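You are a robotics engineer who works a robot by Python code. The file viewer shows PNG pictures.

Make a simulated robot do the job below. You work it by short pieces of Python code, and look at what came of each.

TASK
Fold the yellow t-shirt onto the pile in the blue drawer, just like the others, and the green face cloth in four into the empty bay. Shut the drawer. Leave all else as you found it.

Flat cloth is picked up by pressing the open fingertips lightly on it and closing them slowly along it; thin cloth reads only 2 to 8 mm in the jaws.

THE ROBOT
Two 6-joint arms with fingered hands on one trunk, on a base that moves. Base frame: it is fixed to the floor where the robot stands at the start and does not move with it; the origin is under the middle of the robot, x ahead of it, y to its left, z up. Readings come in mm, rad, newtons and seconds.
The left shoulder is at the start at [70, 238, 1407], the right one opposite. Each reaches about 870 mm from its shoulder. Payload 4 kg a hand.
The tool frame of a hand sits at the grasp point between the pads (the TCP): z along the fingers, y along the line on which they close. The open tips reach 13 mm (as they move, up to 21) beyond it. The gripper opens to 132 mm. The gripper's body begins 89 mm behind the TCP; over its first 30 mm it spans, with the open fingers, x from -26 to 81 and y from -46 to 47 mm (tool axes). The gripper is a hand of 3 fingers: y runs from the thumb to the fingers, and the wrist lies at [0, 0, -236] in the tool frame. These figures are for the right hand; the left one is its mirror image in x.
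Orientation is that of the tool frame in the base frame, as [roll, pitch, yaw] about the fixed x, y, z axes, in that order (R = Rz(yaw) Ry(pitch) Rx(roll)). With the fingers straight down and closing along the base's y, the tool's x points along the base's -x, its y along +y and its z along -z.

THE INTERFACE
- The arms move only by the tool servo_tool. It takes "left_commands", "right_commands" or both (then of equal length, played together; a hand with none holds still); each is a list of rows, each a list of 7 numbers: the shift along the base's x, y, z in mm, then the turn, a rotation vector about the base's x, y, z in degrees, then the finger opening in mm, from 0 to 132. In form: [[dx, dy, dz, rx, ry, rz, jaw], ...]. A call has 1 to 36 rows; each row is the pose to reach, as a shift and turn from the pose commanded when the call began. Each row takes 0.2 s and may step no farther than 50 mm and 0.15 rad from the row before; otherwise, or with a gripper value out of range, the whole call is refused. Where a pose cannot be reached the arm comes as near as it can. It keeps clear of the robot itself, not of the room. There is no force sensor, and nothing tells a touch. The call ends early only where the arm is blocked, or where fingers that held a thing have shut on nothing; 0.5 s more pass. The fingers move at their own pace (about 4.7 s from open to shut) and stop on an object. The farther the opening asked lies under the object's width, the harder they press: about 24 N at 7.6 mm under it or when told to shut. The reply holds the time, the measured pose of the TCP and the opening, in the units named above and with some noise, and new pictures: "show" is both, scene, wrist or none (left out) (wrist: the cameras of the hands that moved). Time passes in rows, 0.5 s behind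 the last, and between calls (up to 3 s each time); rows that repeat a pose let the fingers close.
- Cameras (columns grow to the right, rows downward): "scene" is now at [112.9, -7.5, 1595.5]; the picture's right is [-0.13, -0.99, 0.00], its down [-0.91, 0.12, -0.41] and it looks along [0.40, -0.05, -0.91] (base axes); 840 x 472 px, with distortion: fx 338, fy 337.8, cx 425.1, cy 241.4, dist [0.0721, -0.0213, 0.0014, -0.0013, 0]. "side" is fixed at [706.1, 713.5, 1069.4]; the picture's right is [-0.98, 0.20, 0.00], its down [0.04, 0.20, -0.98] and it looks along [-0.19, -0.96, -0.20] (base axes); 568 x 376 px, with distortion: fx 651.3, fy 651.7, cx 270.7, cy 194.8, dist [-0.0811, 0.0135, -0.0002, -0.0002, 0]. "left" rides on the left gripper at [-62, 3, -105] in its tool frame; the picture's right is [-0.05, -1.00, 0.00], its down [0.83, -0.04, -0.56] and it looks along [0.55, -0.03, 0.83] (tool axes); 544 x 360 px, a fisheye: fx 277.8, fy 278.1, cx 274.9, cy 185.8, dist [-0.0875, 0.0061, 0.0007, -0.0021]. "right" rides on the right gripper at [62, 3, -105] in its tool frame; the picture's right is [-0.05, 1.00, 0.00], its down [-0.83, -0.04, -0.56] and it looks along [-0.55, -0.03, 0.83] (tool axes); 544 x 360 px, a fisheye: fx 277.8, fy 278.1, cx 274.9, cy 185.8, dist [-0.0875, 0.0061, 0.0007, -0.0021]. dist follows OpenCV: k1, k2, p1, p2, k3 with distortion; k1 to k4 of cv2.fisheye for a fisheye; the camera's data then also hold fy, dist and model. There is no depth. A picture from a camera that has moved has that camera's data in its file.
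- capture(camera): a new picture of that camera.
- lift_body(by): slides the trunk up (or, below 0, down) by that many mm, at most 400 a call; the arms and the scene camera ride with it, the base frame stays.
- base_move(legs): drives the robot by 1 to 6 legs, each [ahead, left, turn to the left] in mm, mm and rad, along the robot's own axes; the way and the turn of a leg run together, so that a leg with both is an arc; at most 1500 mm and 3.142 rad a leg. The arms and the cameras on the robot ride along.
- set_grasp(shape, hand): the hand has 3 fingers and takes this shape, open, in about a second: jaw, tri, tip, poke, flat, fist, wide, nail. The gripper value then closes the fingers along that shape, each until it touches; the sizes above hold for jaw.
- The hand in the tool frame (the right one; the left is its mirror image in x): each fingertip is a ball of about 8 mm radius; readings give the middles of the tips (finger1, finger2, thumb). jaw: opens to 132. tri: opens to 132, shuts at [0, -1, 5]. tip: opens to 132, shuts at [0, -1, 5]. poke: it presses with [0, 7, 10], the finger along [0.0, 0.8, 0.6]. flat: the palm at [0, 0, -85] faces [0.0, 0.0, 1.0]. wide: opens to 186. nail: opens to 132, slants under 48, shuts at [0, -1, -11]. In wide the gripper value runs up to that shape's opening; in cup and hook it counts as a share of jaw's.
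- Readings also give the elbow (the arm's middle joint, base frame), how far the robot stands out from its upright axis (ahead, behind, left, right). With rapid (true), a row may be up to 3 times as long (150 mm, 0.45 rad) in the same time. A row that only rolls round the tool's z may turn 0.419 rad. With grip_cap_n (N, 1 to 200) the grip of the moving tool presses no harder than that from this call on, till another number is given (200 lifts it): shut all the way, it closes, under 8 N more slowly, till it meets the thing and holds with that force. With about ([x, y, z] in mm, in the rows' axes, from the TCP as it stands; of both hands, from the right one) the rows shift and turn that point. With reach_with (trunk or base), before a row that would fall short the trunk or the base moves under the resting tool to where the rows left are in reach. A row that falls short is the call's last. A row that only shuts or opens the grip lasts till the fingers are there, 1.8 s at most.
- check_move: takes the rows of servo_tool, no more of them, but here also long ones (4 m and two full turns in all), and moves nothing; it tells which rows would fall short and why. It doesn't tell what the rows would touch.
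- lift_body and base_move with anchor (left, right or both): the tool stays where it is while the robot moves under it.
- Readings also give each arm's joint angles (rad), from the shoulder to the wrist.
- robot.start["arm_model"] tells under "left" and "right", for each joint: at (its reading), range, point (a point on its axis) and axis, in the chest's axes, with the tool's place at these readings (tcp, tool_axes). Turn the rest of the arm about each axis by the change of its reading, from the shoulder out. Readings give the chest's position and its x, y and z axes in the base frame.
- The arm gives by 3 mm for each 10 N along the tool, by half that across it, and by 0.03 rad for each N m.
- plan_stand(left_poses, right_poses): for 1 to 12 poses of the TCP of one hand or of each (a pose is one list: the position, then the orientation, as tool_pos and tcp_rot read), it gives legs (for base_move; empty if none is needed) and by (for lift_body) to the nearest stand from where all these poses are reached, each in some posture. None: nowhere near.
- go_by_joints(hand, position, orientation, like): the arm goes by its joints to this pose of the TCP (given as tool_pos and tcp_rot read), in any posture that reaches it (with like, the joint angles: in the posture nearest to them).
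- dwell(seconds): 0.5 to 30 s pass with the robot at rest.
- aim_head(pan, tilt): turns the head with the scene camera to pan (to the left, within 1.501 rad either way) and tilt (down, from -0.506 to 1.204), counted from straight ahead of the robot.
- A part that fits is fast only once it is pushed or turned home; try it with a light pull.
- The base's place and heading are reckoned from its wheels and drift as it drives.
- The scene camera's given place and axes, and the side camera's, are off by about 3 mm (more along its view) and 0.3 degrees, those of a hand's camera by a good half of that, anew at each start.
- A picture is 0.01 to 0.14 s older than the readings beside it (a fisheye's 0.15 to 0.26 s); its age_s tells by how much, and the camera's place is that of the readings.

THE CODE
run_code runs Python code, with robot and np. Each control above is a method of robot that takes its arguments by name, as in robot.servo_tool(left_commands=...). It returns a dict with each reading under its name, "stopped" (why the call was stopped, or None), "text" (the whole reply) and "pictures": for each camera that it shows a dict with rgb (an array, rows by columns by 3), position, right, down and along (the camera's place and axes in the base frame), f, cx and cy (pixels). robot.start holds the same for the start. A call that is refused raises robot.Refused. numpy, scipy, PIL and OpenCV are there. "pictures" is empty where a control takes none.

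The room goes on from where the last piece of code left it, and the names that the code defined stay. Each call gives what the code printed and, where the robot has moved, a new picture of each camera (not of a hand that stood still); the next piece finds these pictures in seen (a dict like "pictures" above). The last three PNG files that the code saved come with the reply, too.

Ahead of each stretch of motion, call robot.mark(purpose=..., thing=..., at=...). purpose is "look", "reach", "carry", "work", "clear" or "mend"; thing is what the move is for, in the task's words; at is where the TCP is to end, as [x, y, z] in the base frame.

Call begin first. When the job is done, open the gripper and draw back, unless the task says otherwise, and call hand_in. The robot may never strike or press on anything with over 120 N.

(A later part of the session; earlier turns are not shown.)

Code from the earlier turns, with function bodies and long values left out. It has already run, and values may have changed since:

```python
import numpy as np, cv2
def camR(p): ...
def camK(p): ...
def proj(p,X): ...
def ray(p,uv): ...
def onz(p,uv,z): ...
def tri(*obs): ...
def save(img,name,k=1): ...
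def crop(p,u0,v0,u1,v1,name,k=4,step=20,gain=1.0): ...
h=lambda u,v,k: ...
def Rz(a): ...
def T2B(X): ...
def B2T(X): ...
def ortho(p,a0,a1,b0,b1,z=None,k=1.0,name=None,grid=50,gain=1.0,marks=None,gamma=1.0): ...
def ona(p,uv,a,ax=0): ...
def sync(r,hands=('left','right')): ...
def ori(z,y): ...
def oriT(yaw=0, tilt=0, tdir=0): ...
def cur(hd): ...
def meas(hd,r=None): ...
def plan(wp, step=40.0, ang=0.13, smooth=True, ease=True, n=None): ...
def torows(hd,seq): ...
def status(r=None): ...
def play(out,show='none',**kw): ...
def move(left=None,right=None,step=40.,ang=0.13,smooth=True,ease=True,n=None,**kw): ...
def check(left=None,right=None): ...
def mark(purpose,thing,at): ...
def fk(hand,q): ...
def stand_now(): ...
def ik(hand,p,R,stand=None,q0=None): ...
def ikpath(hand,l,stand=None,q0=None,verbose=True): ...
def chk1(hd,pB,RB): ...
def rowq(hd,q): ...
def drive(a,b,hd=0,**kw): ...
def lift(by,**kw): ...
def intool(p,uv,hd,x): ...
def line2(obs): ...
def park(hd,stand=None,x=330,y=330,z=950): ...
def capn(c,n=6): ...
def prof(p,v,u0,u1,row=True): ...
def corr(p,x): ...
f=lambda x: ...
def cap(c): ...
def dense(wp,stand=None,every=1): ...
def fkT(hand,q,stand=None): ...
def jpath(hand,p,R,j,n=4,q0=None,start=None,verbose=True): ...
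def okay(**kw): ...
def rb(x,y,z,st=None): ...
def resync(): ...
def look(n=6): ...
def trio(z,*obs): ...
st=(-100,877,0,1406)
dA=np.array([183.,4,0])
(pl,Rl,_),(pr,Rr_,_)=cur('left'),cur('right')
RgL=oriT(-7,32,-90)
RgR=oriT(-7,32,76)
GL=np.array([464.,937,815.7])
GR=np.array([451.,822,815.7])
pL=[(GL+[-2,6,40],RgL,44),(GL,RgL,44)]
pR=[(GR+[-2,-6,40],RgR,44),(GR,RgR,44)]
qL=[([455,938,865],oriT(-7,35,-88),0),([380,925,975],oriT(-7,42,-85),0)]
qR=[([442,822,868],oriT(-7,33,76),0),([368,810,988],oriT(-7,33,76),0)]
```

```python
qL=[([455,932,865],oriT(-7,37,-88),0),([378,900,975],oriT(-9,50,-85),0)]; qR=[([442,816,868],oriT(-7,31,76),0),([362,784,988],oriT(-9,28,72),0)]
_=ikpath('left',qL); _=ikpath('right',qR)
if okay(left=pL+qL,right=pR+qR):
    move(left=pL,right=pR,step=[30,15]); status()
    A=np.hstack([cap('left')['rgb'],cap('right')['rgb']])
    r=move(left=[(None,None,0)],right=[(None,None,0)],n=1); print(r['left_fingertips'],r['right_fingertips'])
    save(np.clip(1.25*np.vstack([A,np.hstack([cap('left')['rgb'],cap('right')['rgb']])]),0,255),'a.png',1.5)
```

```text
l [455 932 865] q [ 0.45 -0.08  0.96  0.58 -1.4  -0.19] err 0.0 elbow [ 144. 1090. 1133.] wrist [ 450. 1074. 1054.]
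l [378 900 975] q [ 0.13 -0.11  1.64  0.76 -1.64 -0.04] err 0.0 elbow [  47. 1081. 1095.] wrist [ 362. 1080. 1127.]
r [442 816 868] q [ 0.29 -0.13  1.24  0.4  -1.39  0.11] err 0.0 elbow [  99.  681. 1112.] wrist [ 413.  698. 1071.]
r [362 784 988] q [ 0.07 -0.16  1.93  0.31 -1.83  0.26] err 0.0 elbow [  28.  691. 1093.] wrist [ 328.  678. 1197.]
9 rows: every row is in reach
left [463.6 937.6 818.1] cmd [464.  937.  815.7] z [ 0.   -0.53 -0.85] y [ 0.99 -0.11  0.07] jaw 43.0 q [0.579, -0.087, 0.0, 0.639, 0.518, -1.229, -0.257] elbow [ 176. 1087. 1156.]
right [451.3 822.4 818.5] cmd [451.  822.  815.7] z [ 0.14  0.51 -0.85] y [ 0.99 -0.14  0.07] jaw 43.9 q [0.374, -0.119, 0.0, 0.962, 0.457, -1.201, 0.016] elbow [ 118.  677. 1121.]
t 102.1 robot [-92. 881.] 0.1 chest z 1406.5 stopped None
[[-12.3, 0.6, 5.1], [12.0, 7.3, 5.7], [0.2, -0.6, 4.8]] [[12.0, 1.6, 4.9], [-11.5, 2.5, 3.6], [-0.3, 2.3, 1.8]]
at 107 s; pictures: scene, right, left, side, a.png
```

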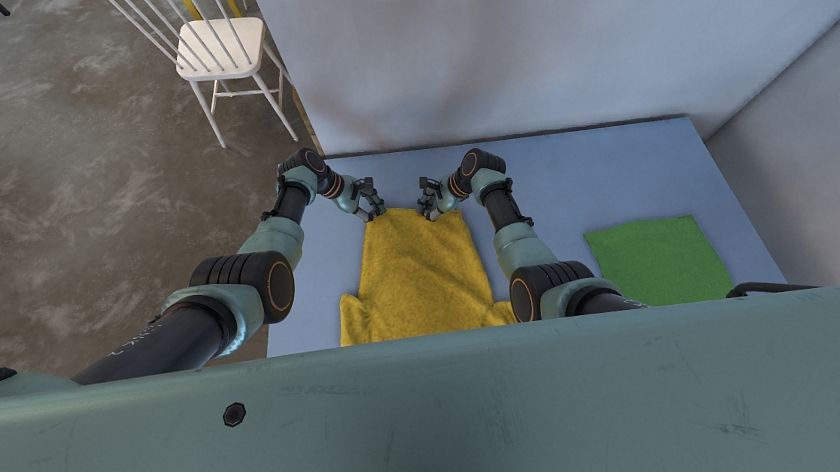

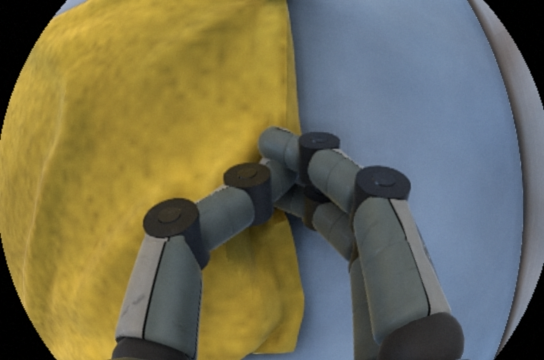

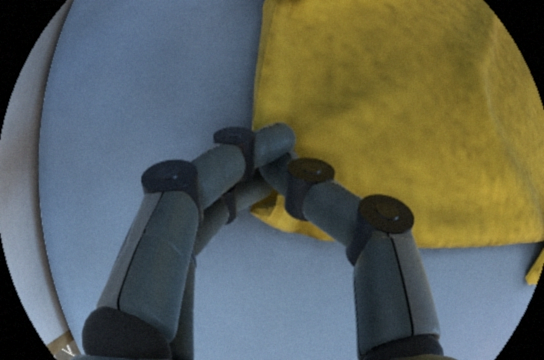

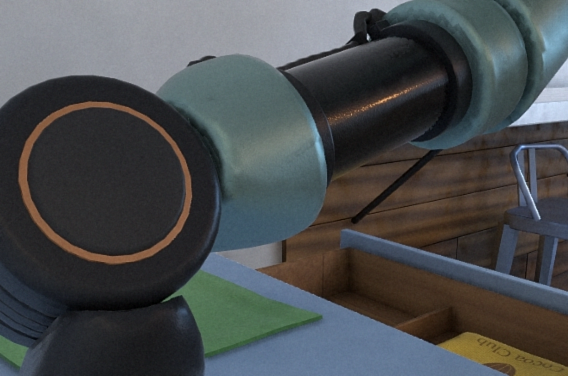

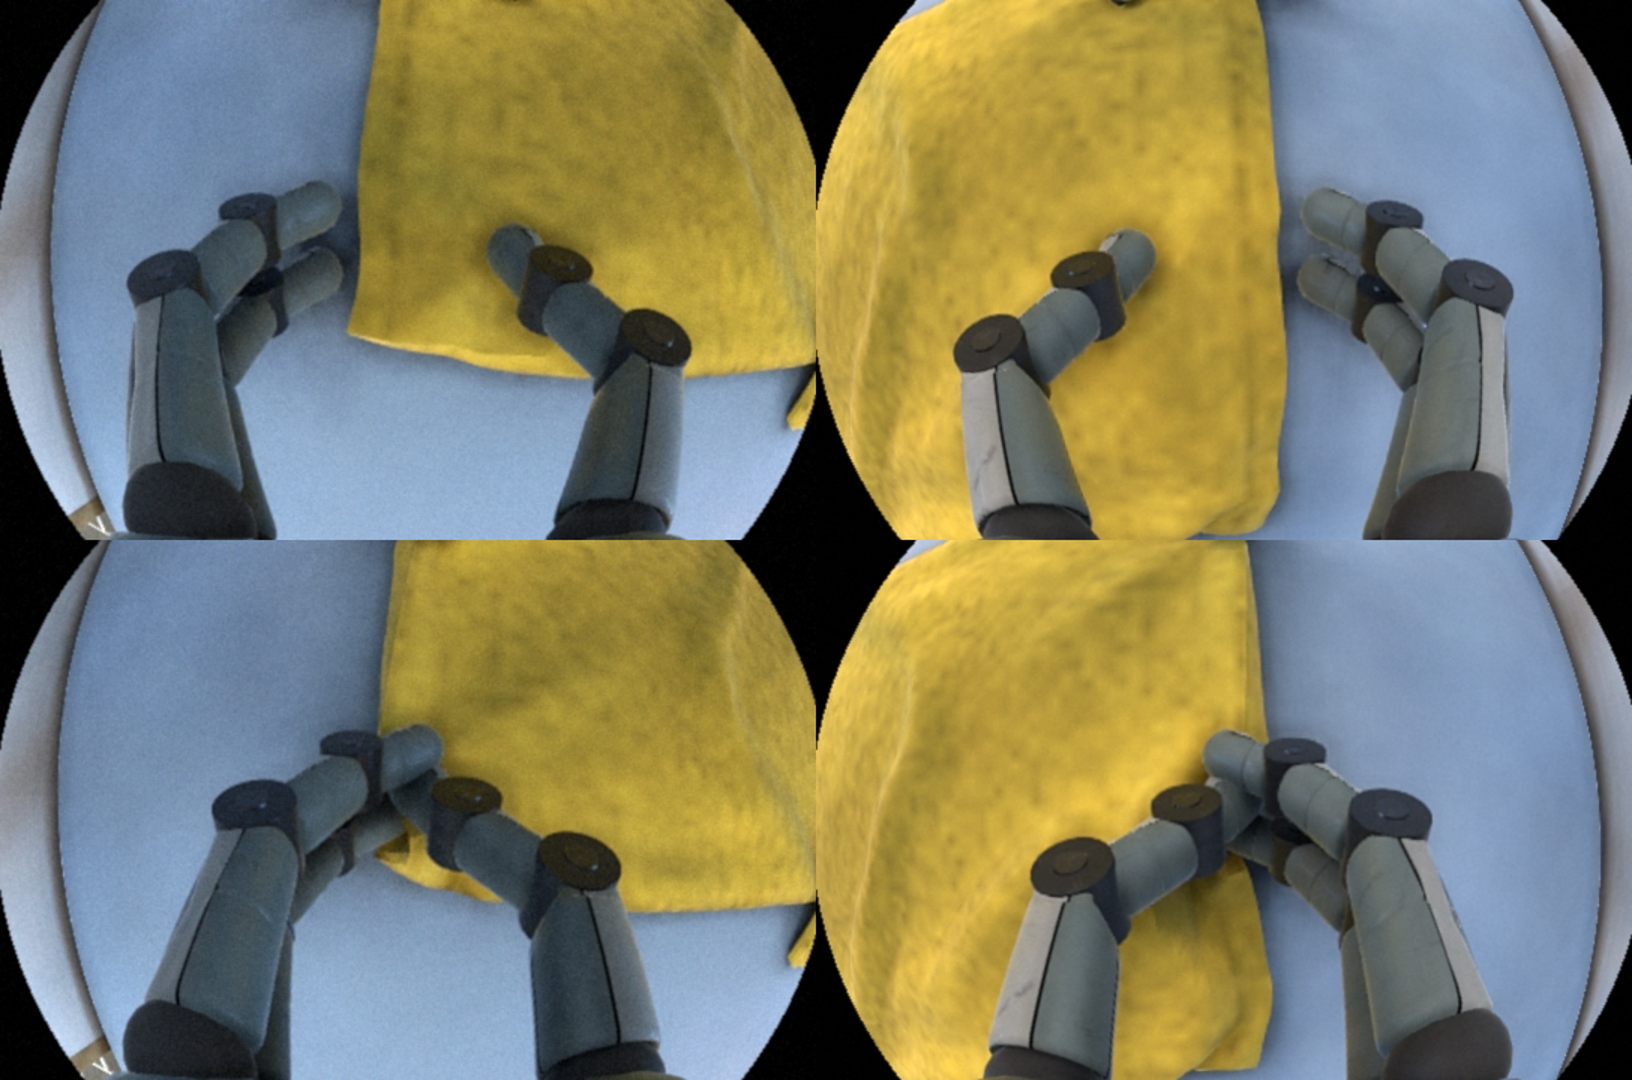

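```python
S19,L19,R19=look(10)
crop(L19,200,90,380,260,'a.png',6,0,1.7)
crop(R19,190,90,370,300,'b.png',5,0,1.3)
```

```text
at 108 s; pictures: a.png, b.png
```

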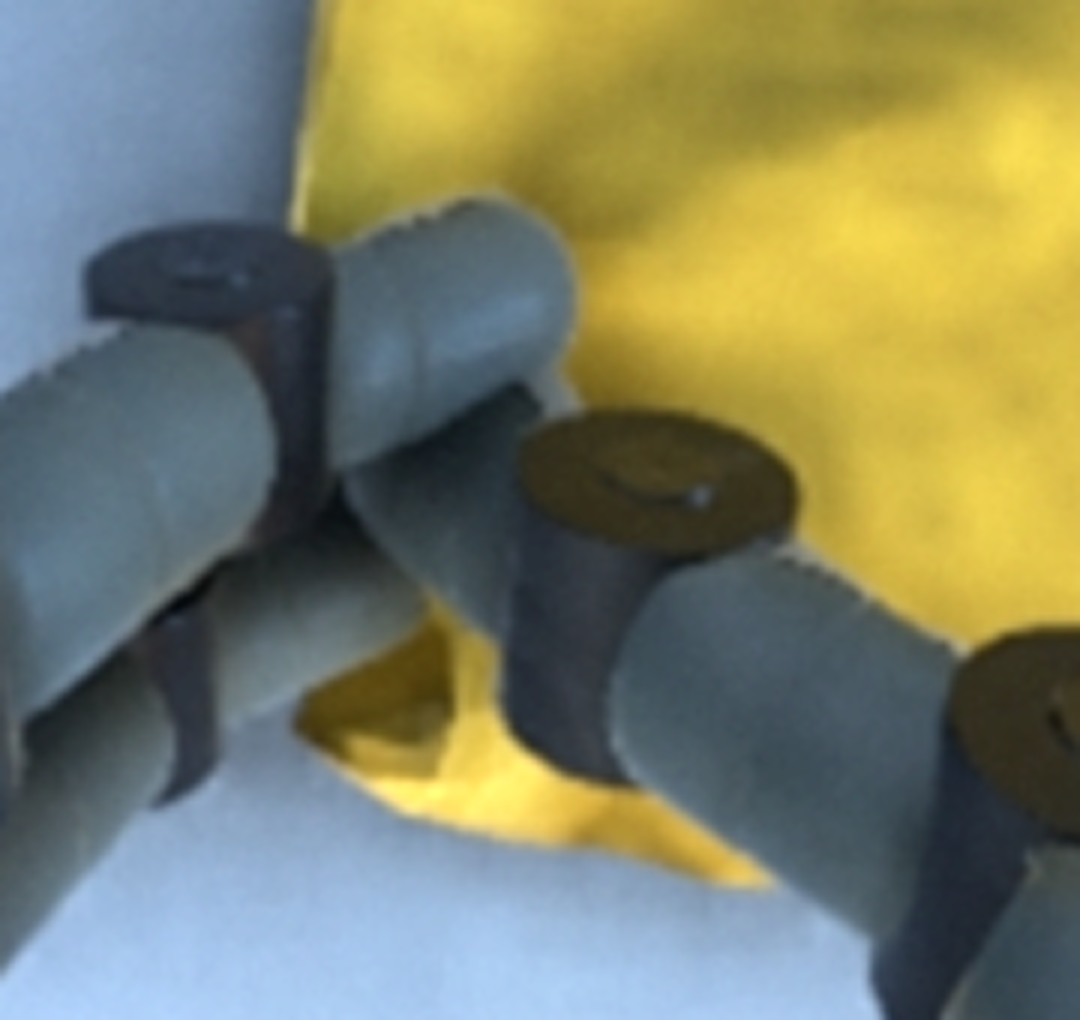

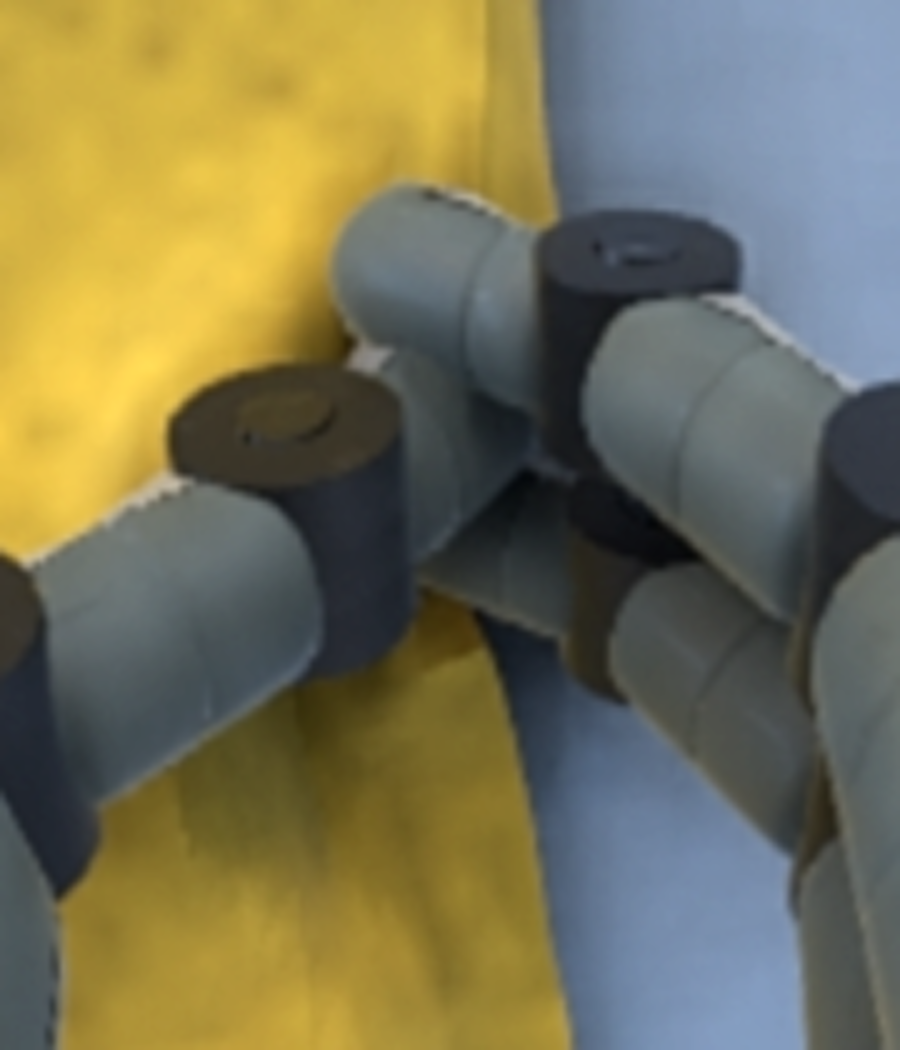

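```python
RgR=oriT(-92,6,60); GR=np.array([412.,731,822])
pr,Rr_,_=cur('right')
pR=[(pr+[0,-4,35],Rr_,40),([425,765,880],oriT(-50,18,70),40),(GR+[0,0,45],RgR,40),(GR,RgR,40)]
_=ikpath('right',pR)
if okay(right=pR):
    mark('mend','yellow t-shirt hem',GR)
    move(right=[(None,None,14)],n=1)
    move(right=pR[:3],step=[20,30,30]); status()
    R20=capn('right',8)
    crop(R20,100,20,460,330,'a.png',3.5,20,1.25)
    ortho(R20,300,500,660,880,z=815,k=4,gain=1.2,grid=20,name='b.png')
```

```text
r [451. 818. 851.] q [ 0.34 -0.11  1.1   0.44 -1.31  0.07] err 0.0 elbow [ 111.  677. 1118.] wrist [ 421.  696. 1051.]
r [425 765 880] q [ 0.25 -0.14  1.4   0.16 -1.54  0.91] err 0.0 elbow [  83.  685. 1107.] wrist [ 400.  696. 1105.]
r [412. 731. 867.] q [ 0.25 -0.17  1.39 -0.08 -1.59  1.64] err 0.0 elbow [  83.  695. 1109.] wrist [ 400.  710. 1102.]
r [412. 731. 822.] q [ 0.26 -0.15  1.23 -0.06 -1.44  1.65] err 0.0 elbow [  88.  689. 1109.] wrist [ 400.  710. 1057.]
15 rows: right hand would fall short: row 13, 14 (row 13: the arm would meet the robot's body; short by 3.0 mm and 0.07 rad; another posture of the arm reaches the last pose; with reach_with the robot looks for a place from which the rows are in reach)
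at 108 s; pictures: scene, side
```

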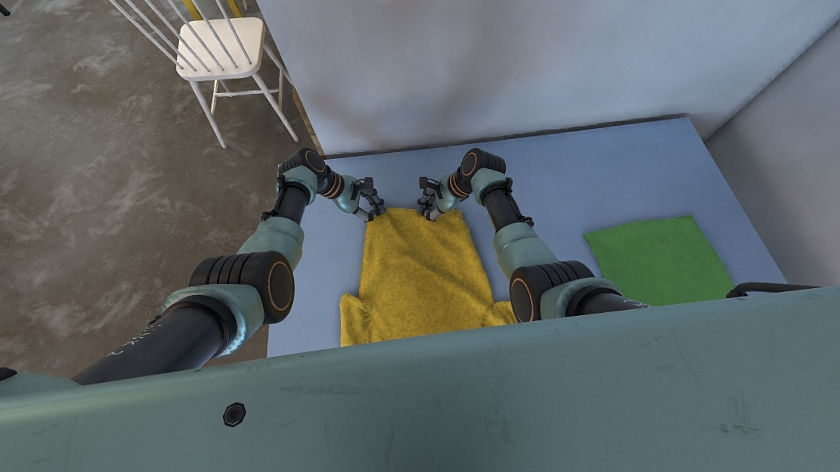

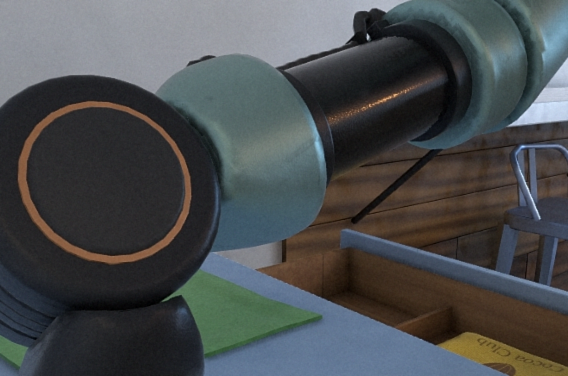

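```python
RgR=oriT(-92,8,82); GR=np.array([412.,731,819.5])
pR=[(pr+[0,-4,35],Rr_,40),([425,762,880],oriT(-50,20,76),40),(GR+[0,-5,48],RgR,40),(GR,RgR,40)]
if okay(right=pR):
    mark('mend','yellow t-shirt hem',GR)
    move(right=[(None,None,14)],n=1)
    move(right=pR[:3],step=[20,30,30]); status()
    R20=capn('right',8)
    crop(R20,100,20,460,330,'a.png',3.5,20,1.25)
    ortho(R20,300,500,660,880,z=815,k=4,gain=1.2,grid=20,name='b.png')
```

```text
15 rows: every row is in reach
left [466.3 936.9 820.5] cmd [464.  937.  815.7] z [ 0.01 -0.53 -0.85] y [ 0.99 -0.1   0.08] jaw 0.0 q [0.578, -0.087, 0.0, 0.649, 0.517, -1.232, -0.253] elbow [ 176. 1086. 1156.]
right [411.3 726.  867.7] cmd [412.  726.  867.5] z [ 0.02  0.14 -0.99] y [-0.04 -0.99 -0.14] jaw 41.1 q [0.271, -0.134, 0.0, 1.375, 0.009, -1.625, 1.641] elbow [  88.  683. 1109.]
t 113.1 robot [-91. 881.] 0.1 chest z 1406.4 stopped None
at 113 s; pictures: scene, right, side, a.png, b.png
```

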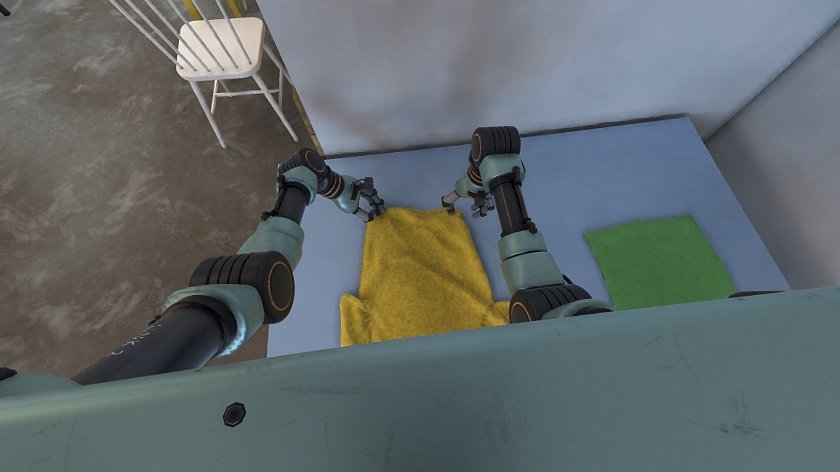

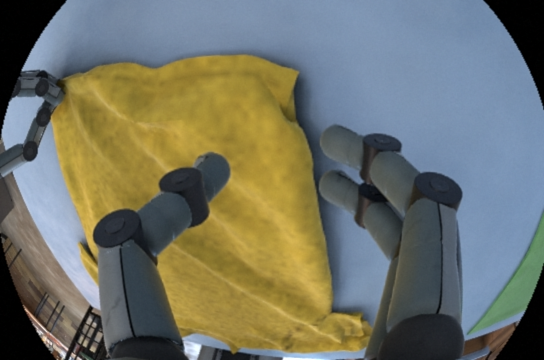

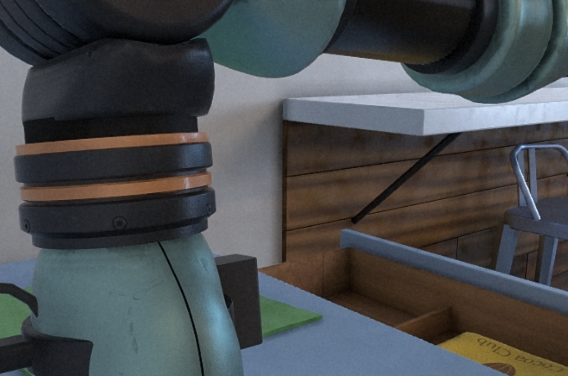

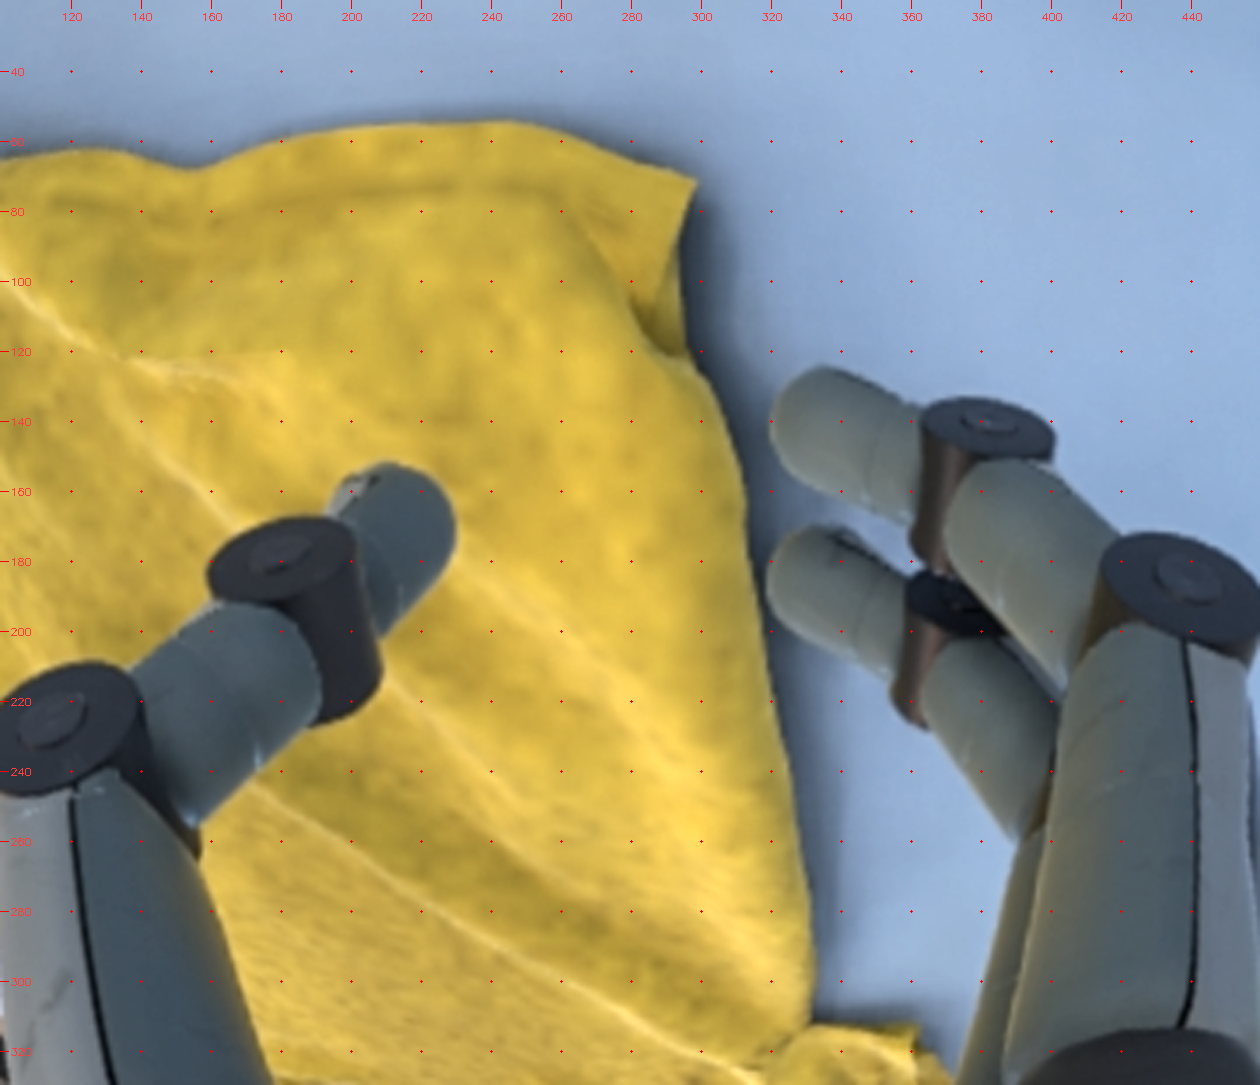

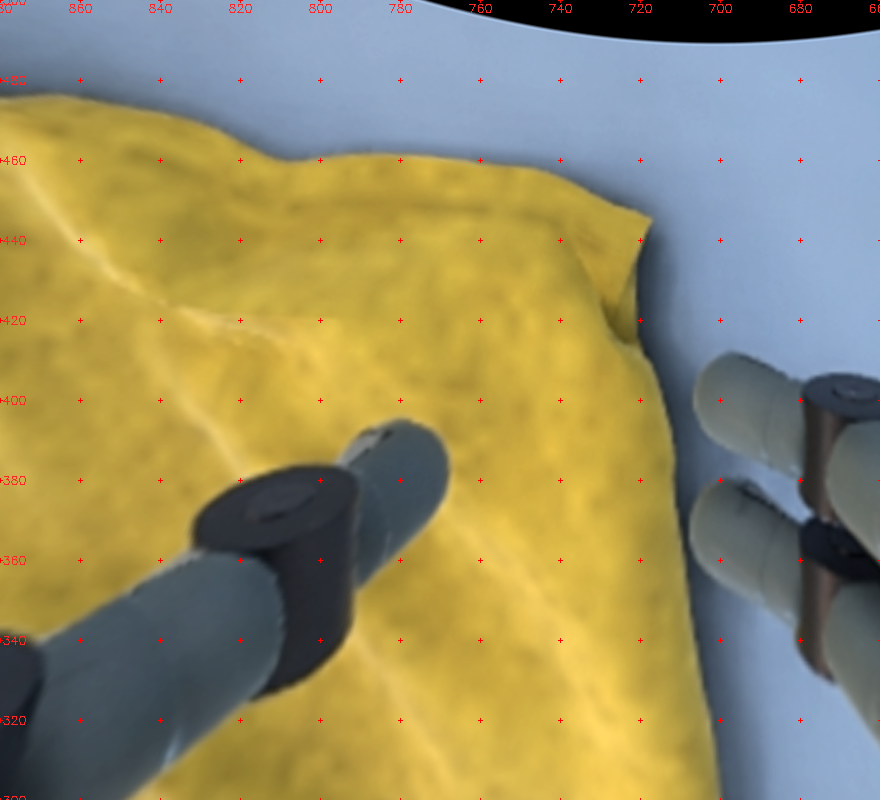

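```python
GR=np.array([402.,728,819.5])
move(right=[(GR,RgR,40)],step=18)
A=cap('right')['rgb']
r=move(right=[(None,None,0)],n=1); print(r['right_fingertips']); status()
save(np.clip(1.25*np.hstack([A,cap('right')['rgb']]),0,255),'a.png',1.5)
```

```text
[[11.6, 3.6, 6.3], [-11.9, 5.0, 5.5], [-0.6, -7.9, 4.5]]
left [466.3 936.9 820.5] cmd [464.  937.  815.7] z [ 0.01 -0.53 -0.85] y [ 0.99 -0.1   0.08] jaw 0.0 q [0.579, -0.087, 0.0, 0.649, 0.517, -1.232, -0.253] elbow [ 176. 1086. 1156.]
right [401.3 727.9 820.2] cmd [402.  728.  819.5] z [ 0.02  0.14 -0.99] y [-0.03 -0.99 -0.14] jaw 0.0 q [0.251, -0.127, 0.0, 1.251, 0.016, -1.48, 1.632] elbow [  82.  680. 1106.]
t 116.8 robot [-91. 881.] 0.1 chest z 1406.4 stopped None
at 117 s; pictures: scene, right, side, a.png
```

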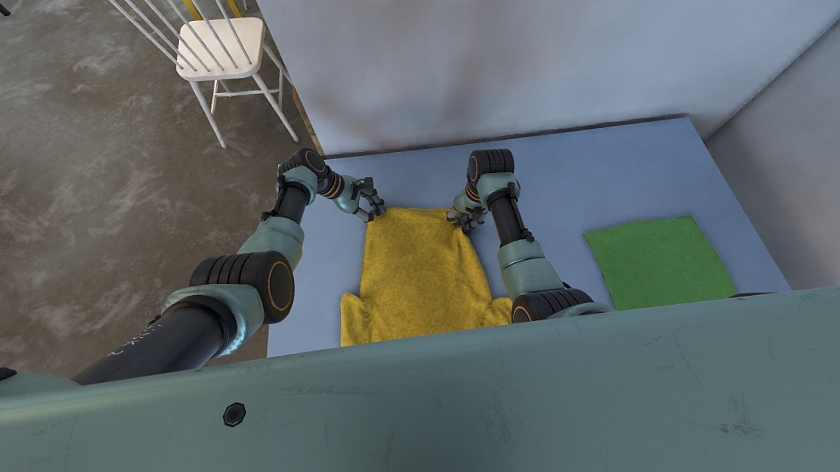

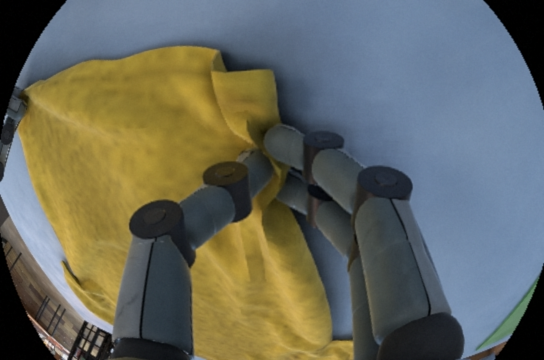

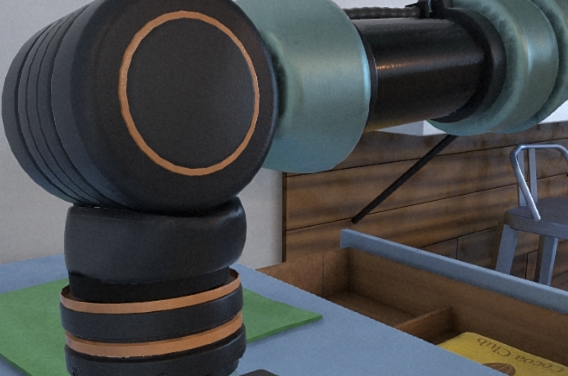

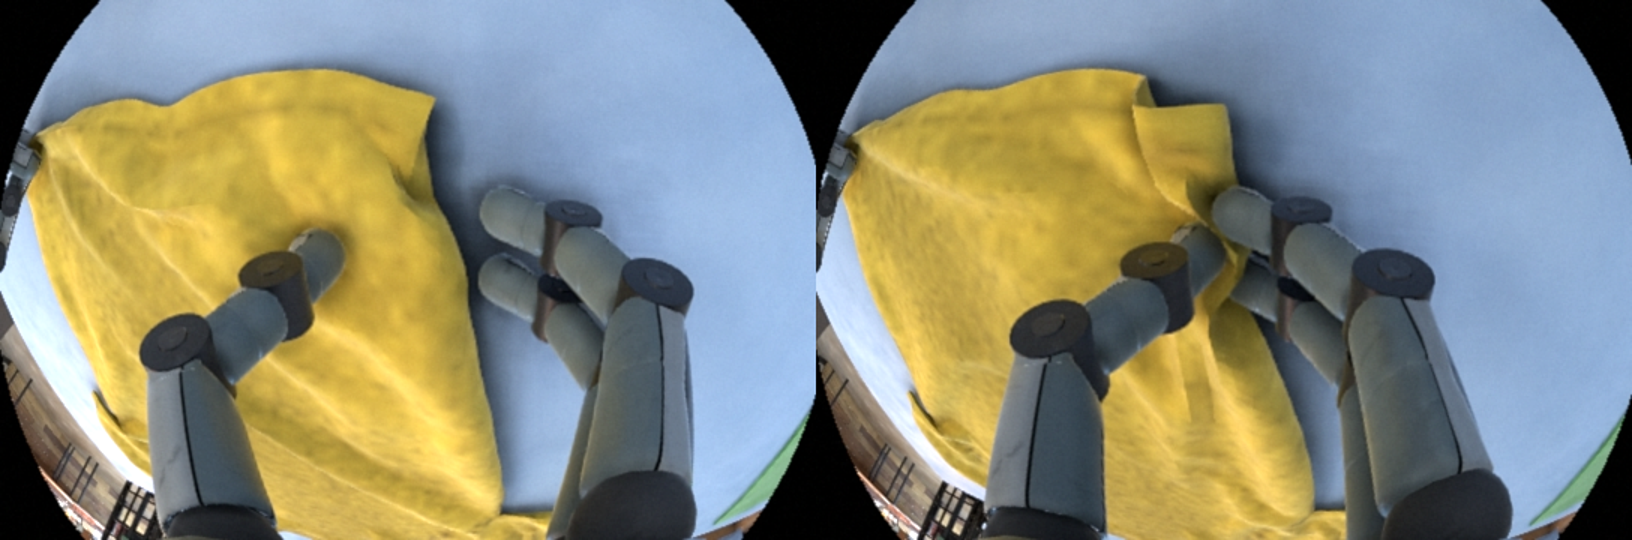

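```python
qL=[([458,932,860],oriT(-7,37,-88),0),([422,897,925],oriT(-9,50,-85),0)]; qR=[([396,725,865],oriT(-92,9,82),0),([362,694,945],oriT(-94,3,60),0)]
if okay(left=qL,right=qR):
    mark('work','yellow t-shirt hem',qR[-1][0])
    r=move(left=qL,right=qR,step=22); status(); print(r['left_fingertips'],r['right_fingertips'])
    S21,L21,R21=look()
    crop(S21,320,150,560,350,'a.png',5,20,1.2)
    save(np.clip(1.3*np.hstack([L21['rgb'],R21['rgb']]),0,255),'b.png',1.7)
```

```text
5 rows: every row is in reach
left [419.9 897.2 926.1] cmd [422. 897. 925.] z [ 0.07 -0.76 -0.64] y [ 0.98 -0.07  0.18] jaw 0.0 q [0.255, -0.086, 0.0, 1.328, 0.784, -1.491, -0.161] elbow [  85. 1087. 1105.]
right [361.9 693.8 945.5] cmd [362. 694. 945.] z [ 0.03  0.04 -1.  ] y [-0.07 -1.   -0.05] jaw 0.0 q [0.138, -0.161, 0.0, 1.803, -0.122, -1.908, 1.613] elbow [  48.  691. 1098.]
t 119.3 robot [-91. 881.] 0.1 chest z 1406.4 stopped None
[[-12.0, 0.8, 6.4], [12.0, 7.3, 5.7], [-0.2, -1.2, 2.7]] [[11.6, 3.6, 6.3], [-11.9, 5.0, 5.5], [-0.6, -7.9, 4.5]]
at 120 s; pictures: scene, right, left, side, a.png, b.png
```

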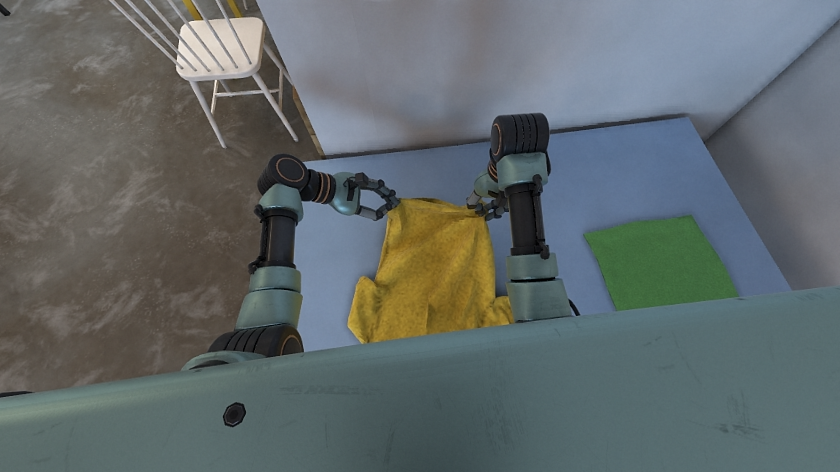

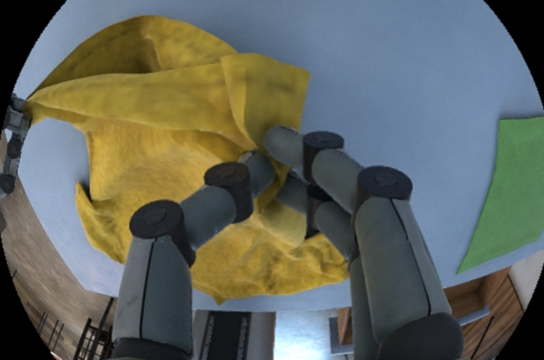

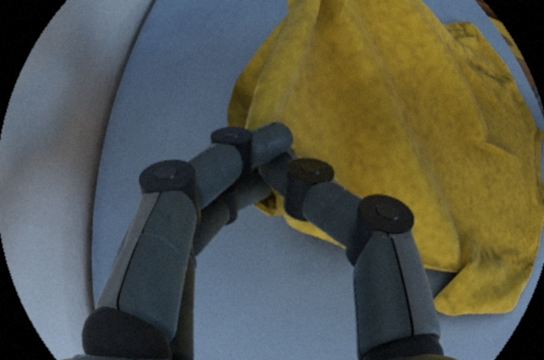

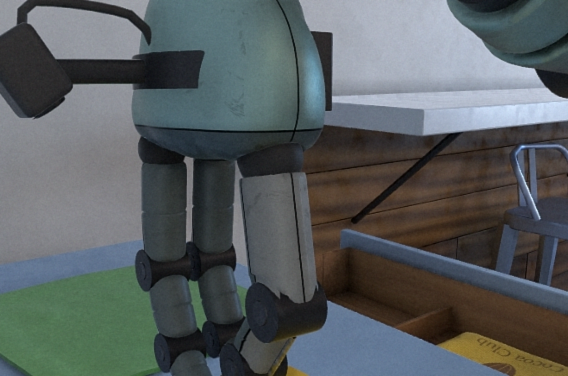

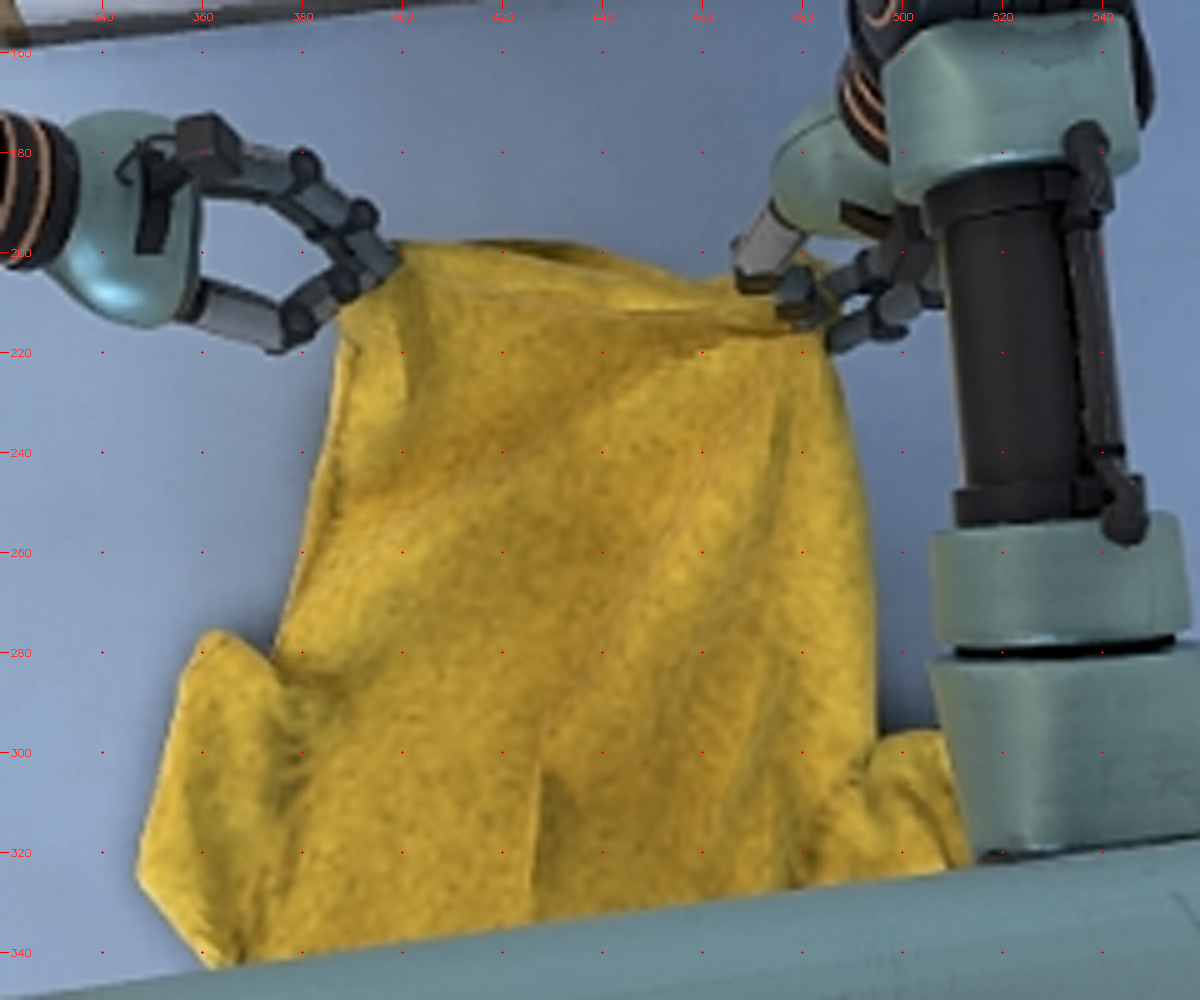

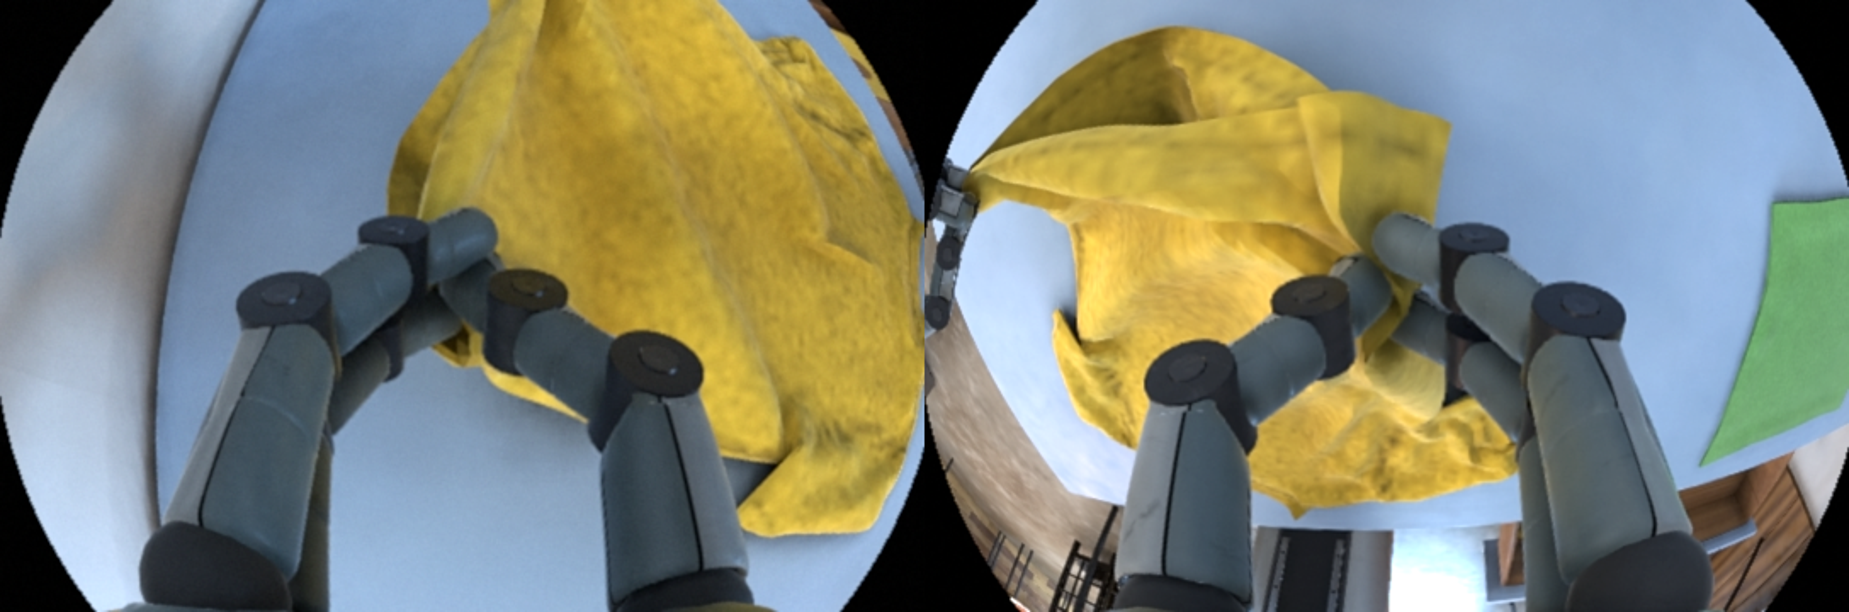

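```python
qL=[([440,937,880],oriT(-6,38,-86),0),([466,977,838],oriT(-3,26,-86),0),([487,990,823],oriT(0,22,-86),0)]
qR=[([385,733,892],oriT(-92,12,75),0),([418,771,842],oriT(-88,20,78),0),([450,783,826],oriT(-85,22,78),0)]
_=ikpath('left',qL); _=ikpath('right',qR)
if okay(left=qL,right=qR):
    r=move(left=qL,right=qR,step=20); status()
    S22,L22,R22=look()
    ortho(S22,120,560,580,1120,z=808,k=2,name='a.png',gain=1.15)
    save(np.clip(1.3*np.hstack([L22['rgb'],R22['rgb']]),0,255),'b.png',1.7)
```

```text
l [440 937 880] q [ 0.37 -0.07  1.13  0.6  -1.45 -0.14] err 0.0 elbow [ 118. 1093. 1119.] wrist [ 430. 1082. 1066.]
l [466 977 838] q [ 0.5  -0.07  0.87  0.41 -1.35 -0.11] err 0.0 elbow [ 156. 1095. 1141.] wrist [ 459. 1080. 1050.]
l [487 990 823] q [ 0.64 -0.06  0.6   0.35 -1.23 -0.08] err 0.0 elbow [ 191. 1096. 1169.] wrist [ 481. 1078. 1042.]
r [385 733 892] q [ 0.16 -0.13  1.58  0.07 -1.69  1.63] err 0.0 elbow [  56.  682. 1098.] wrist [ 372.  686. 1123.]
r [418 771 842] q [ 0.26 -0.12  1.26  0.23 -1.45  1.54] err 0.0 elbow [  88.  677. 1108.] wrist [ 401.  692. 1064.]
r [450 783 826] q [ 0.39 -0.11  1.01  0.28 -1.32  1.47] err 0.0 elbow [ 125.  675. 1124.] wrist [ 431.  696. 1045.]
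6 rows: every row is in reach
left [484.9 990.6 823.5] cmd [487. 990. 823.] z [ 0.03 -0.37 -0.93] y [1.   0.   0.03] jaw 0.0 q [0.6, -0.061, 0.0, 0.691, 0.347, -1.265, -0.068] elbow [ 181. 1095. 1160.]
right [449.2 783.1 827.1] cmd [450. 783. 826.] z [ 0.08  0.37 -0.93] y [ 0.1  -0.93 -0.36] jaw 0.0 q [0.38, -0.113, 0.0, 1.044, 0.278, -1.335, 1.464] elbow [ 121.  676. 1122.]
t 125.3 robot [-91. 881.] 0.1 chest z 1406.4 stopped None
at 125 s; pictures: scene, right, left, side, a.png, b.png
```

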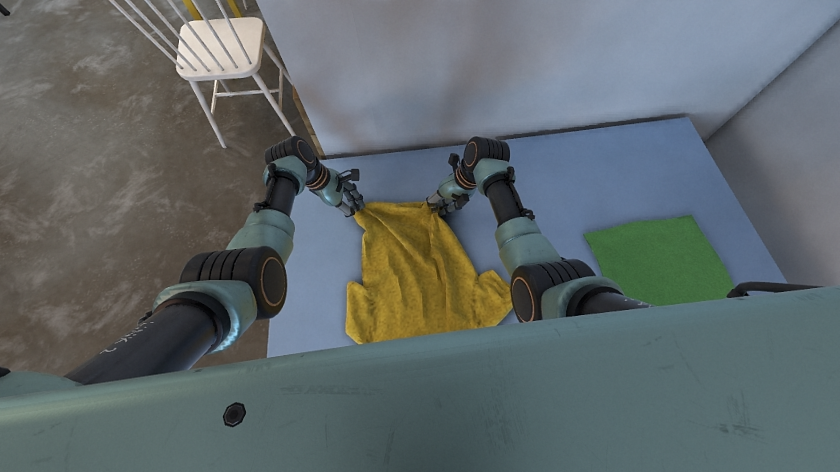

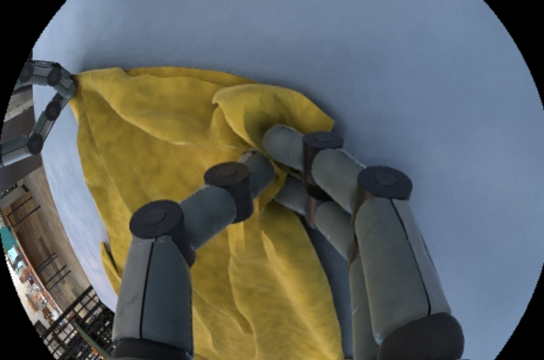

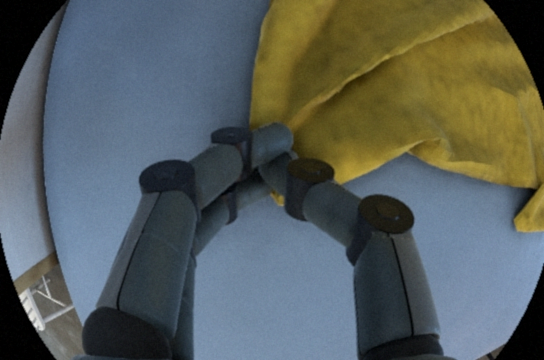

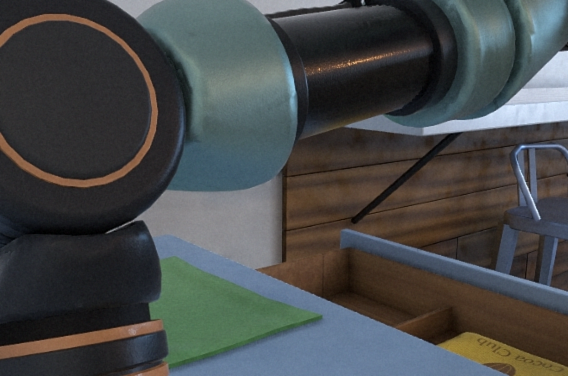

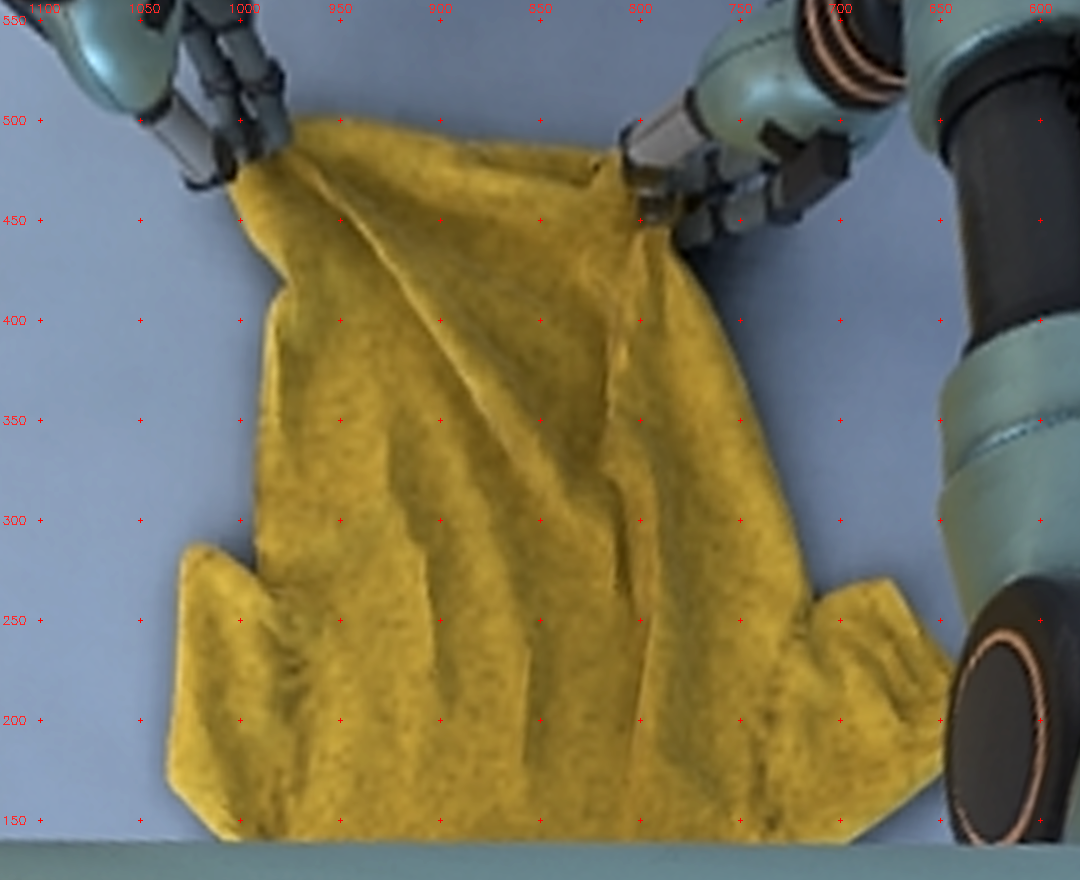

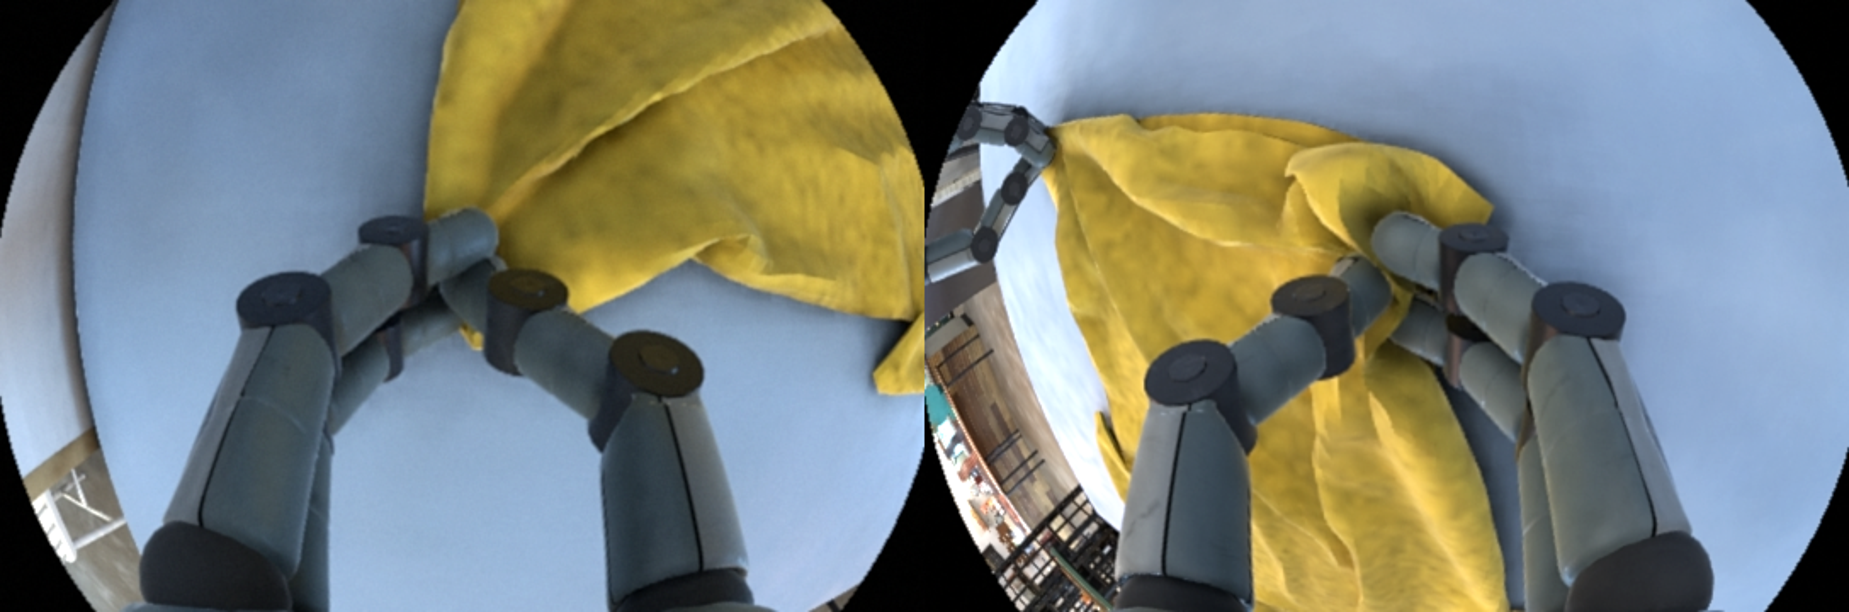

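```python
crop(R22,60,40,400,330,'a.png',4,20,1.3)
crop(R21,10,0,350,260,'b.png',4,20,1.3)
ortho(R22,300,540,680,1030,z=806,k=3,gain=1.2,grid=20,name='c.png')
print(B2T(R21['position']),B2T(L21['position']),B2T(S21['position']))
def epi(p,uv,q,zs):
    for z in zs:
        X=onz(p,[uv],z); print(z,B2T(X)[0].round(),[proj(c,X)[0].round().tolist() for c in q])
epi(R21,(150,15),[L21,S21],[810,830,850,870,890])
epi(R21,(238,52),[L21,S21],[810,830,850,870,890])
```

```text
[ 419.23790861  681.97929008 1052.4       ] [ 404.81658648  936.80324712 1039.26666667] [  19.90643627  871.89005375 1593.98266788]
810 [467. 807. 810.] [[241.0, 125.0], [428.0, 206.0]]
830 [463. 797. 830.] [[240.0, 105.0], [432.0, 203.0]]
850 [459. 786. 850.] [[239.0, 84.0], [436.0, 200.0]]
870 [455. 776. 870.] [[239.0, 61.0], [441.0, 196.0]]
890 [451. 766. 890.] [[238.0, 37.0], [446.0, 193.0]]
810 [407. 728. 810.] [[297.0, 59.0], [461.0, 222.0]]
830 [408. 724. 830.] [[294.0, 45.0], [463.0, 218.0]]
850 [409. 720. 850.] [[291.0, 30.0], [466.0, 214.0]]
870 [410. 716. 870.] [[287.0, 14.0], [468.0, 209.0]]
890 [411. 713. 890.] [[284.0, -3.0], [470.0, 205.0]]
at 125 s; pictures: a.png, b.png, c.png
```

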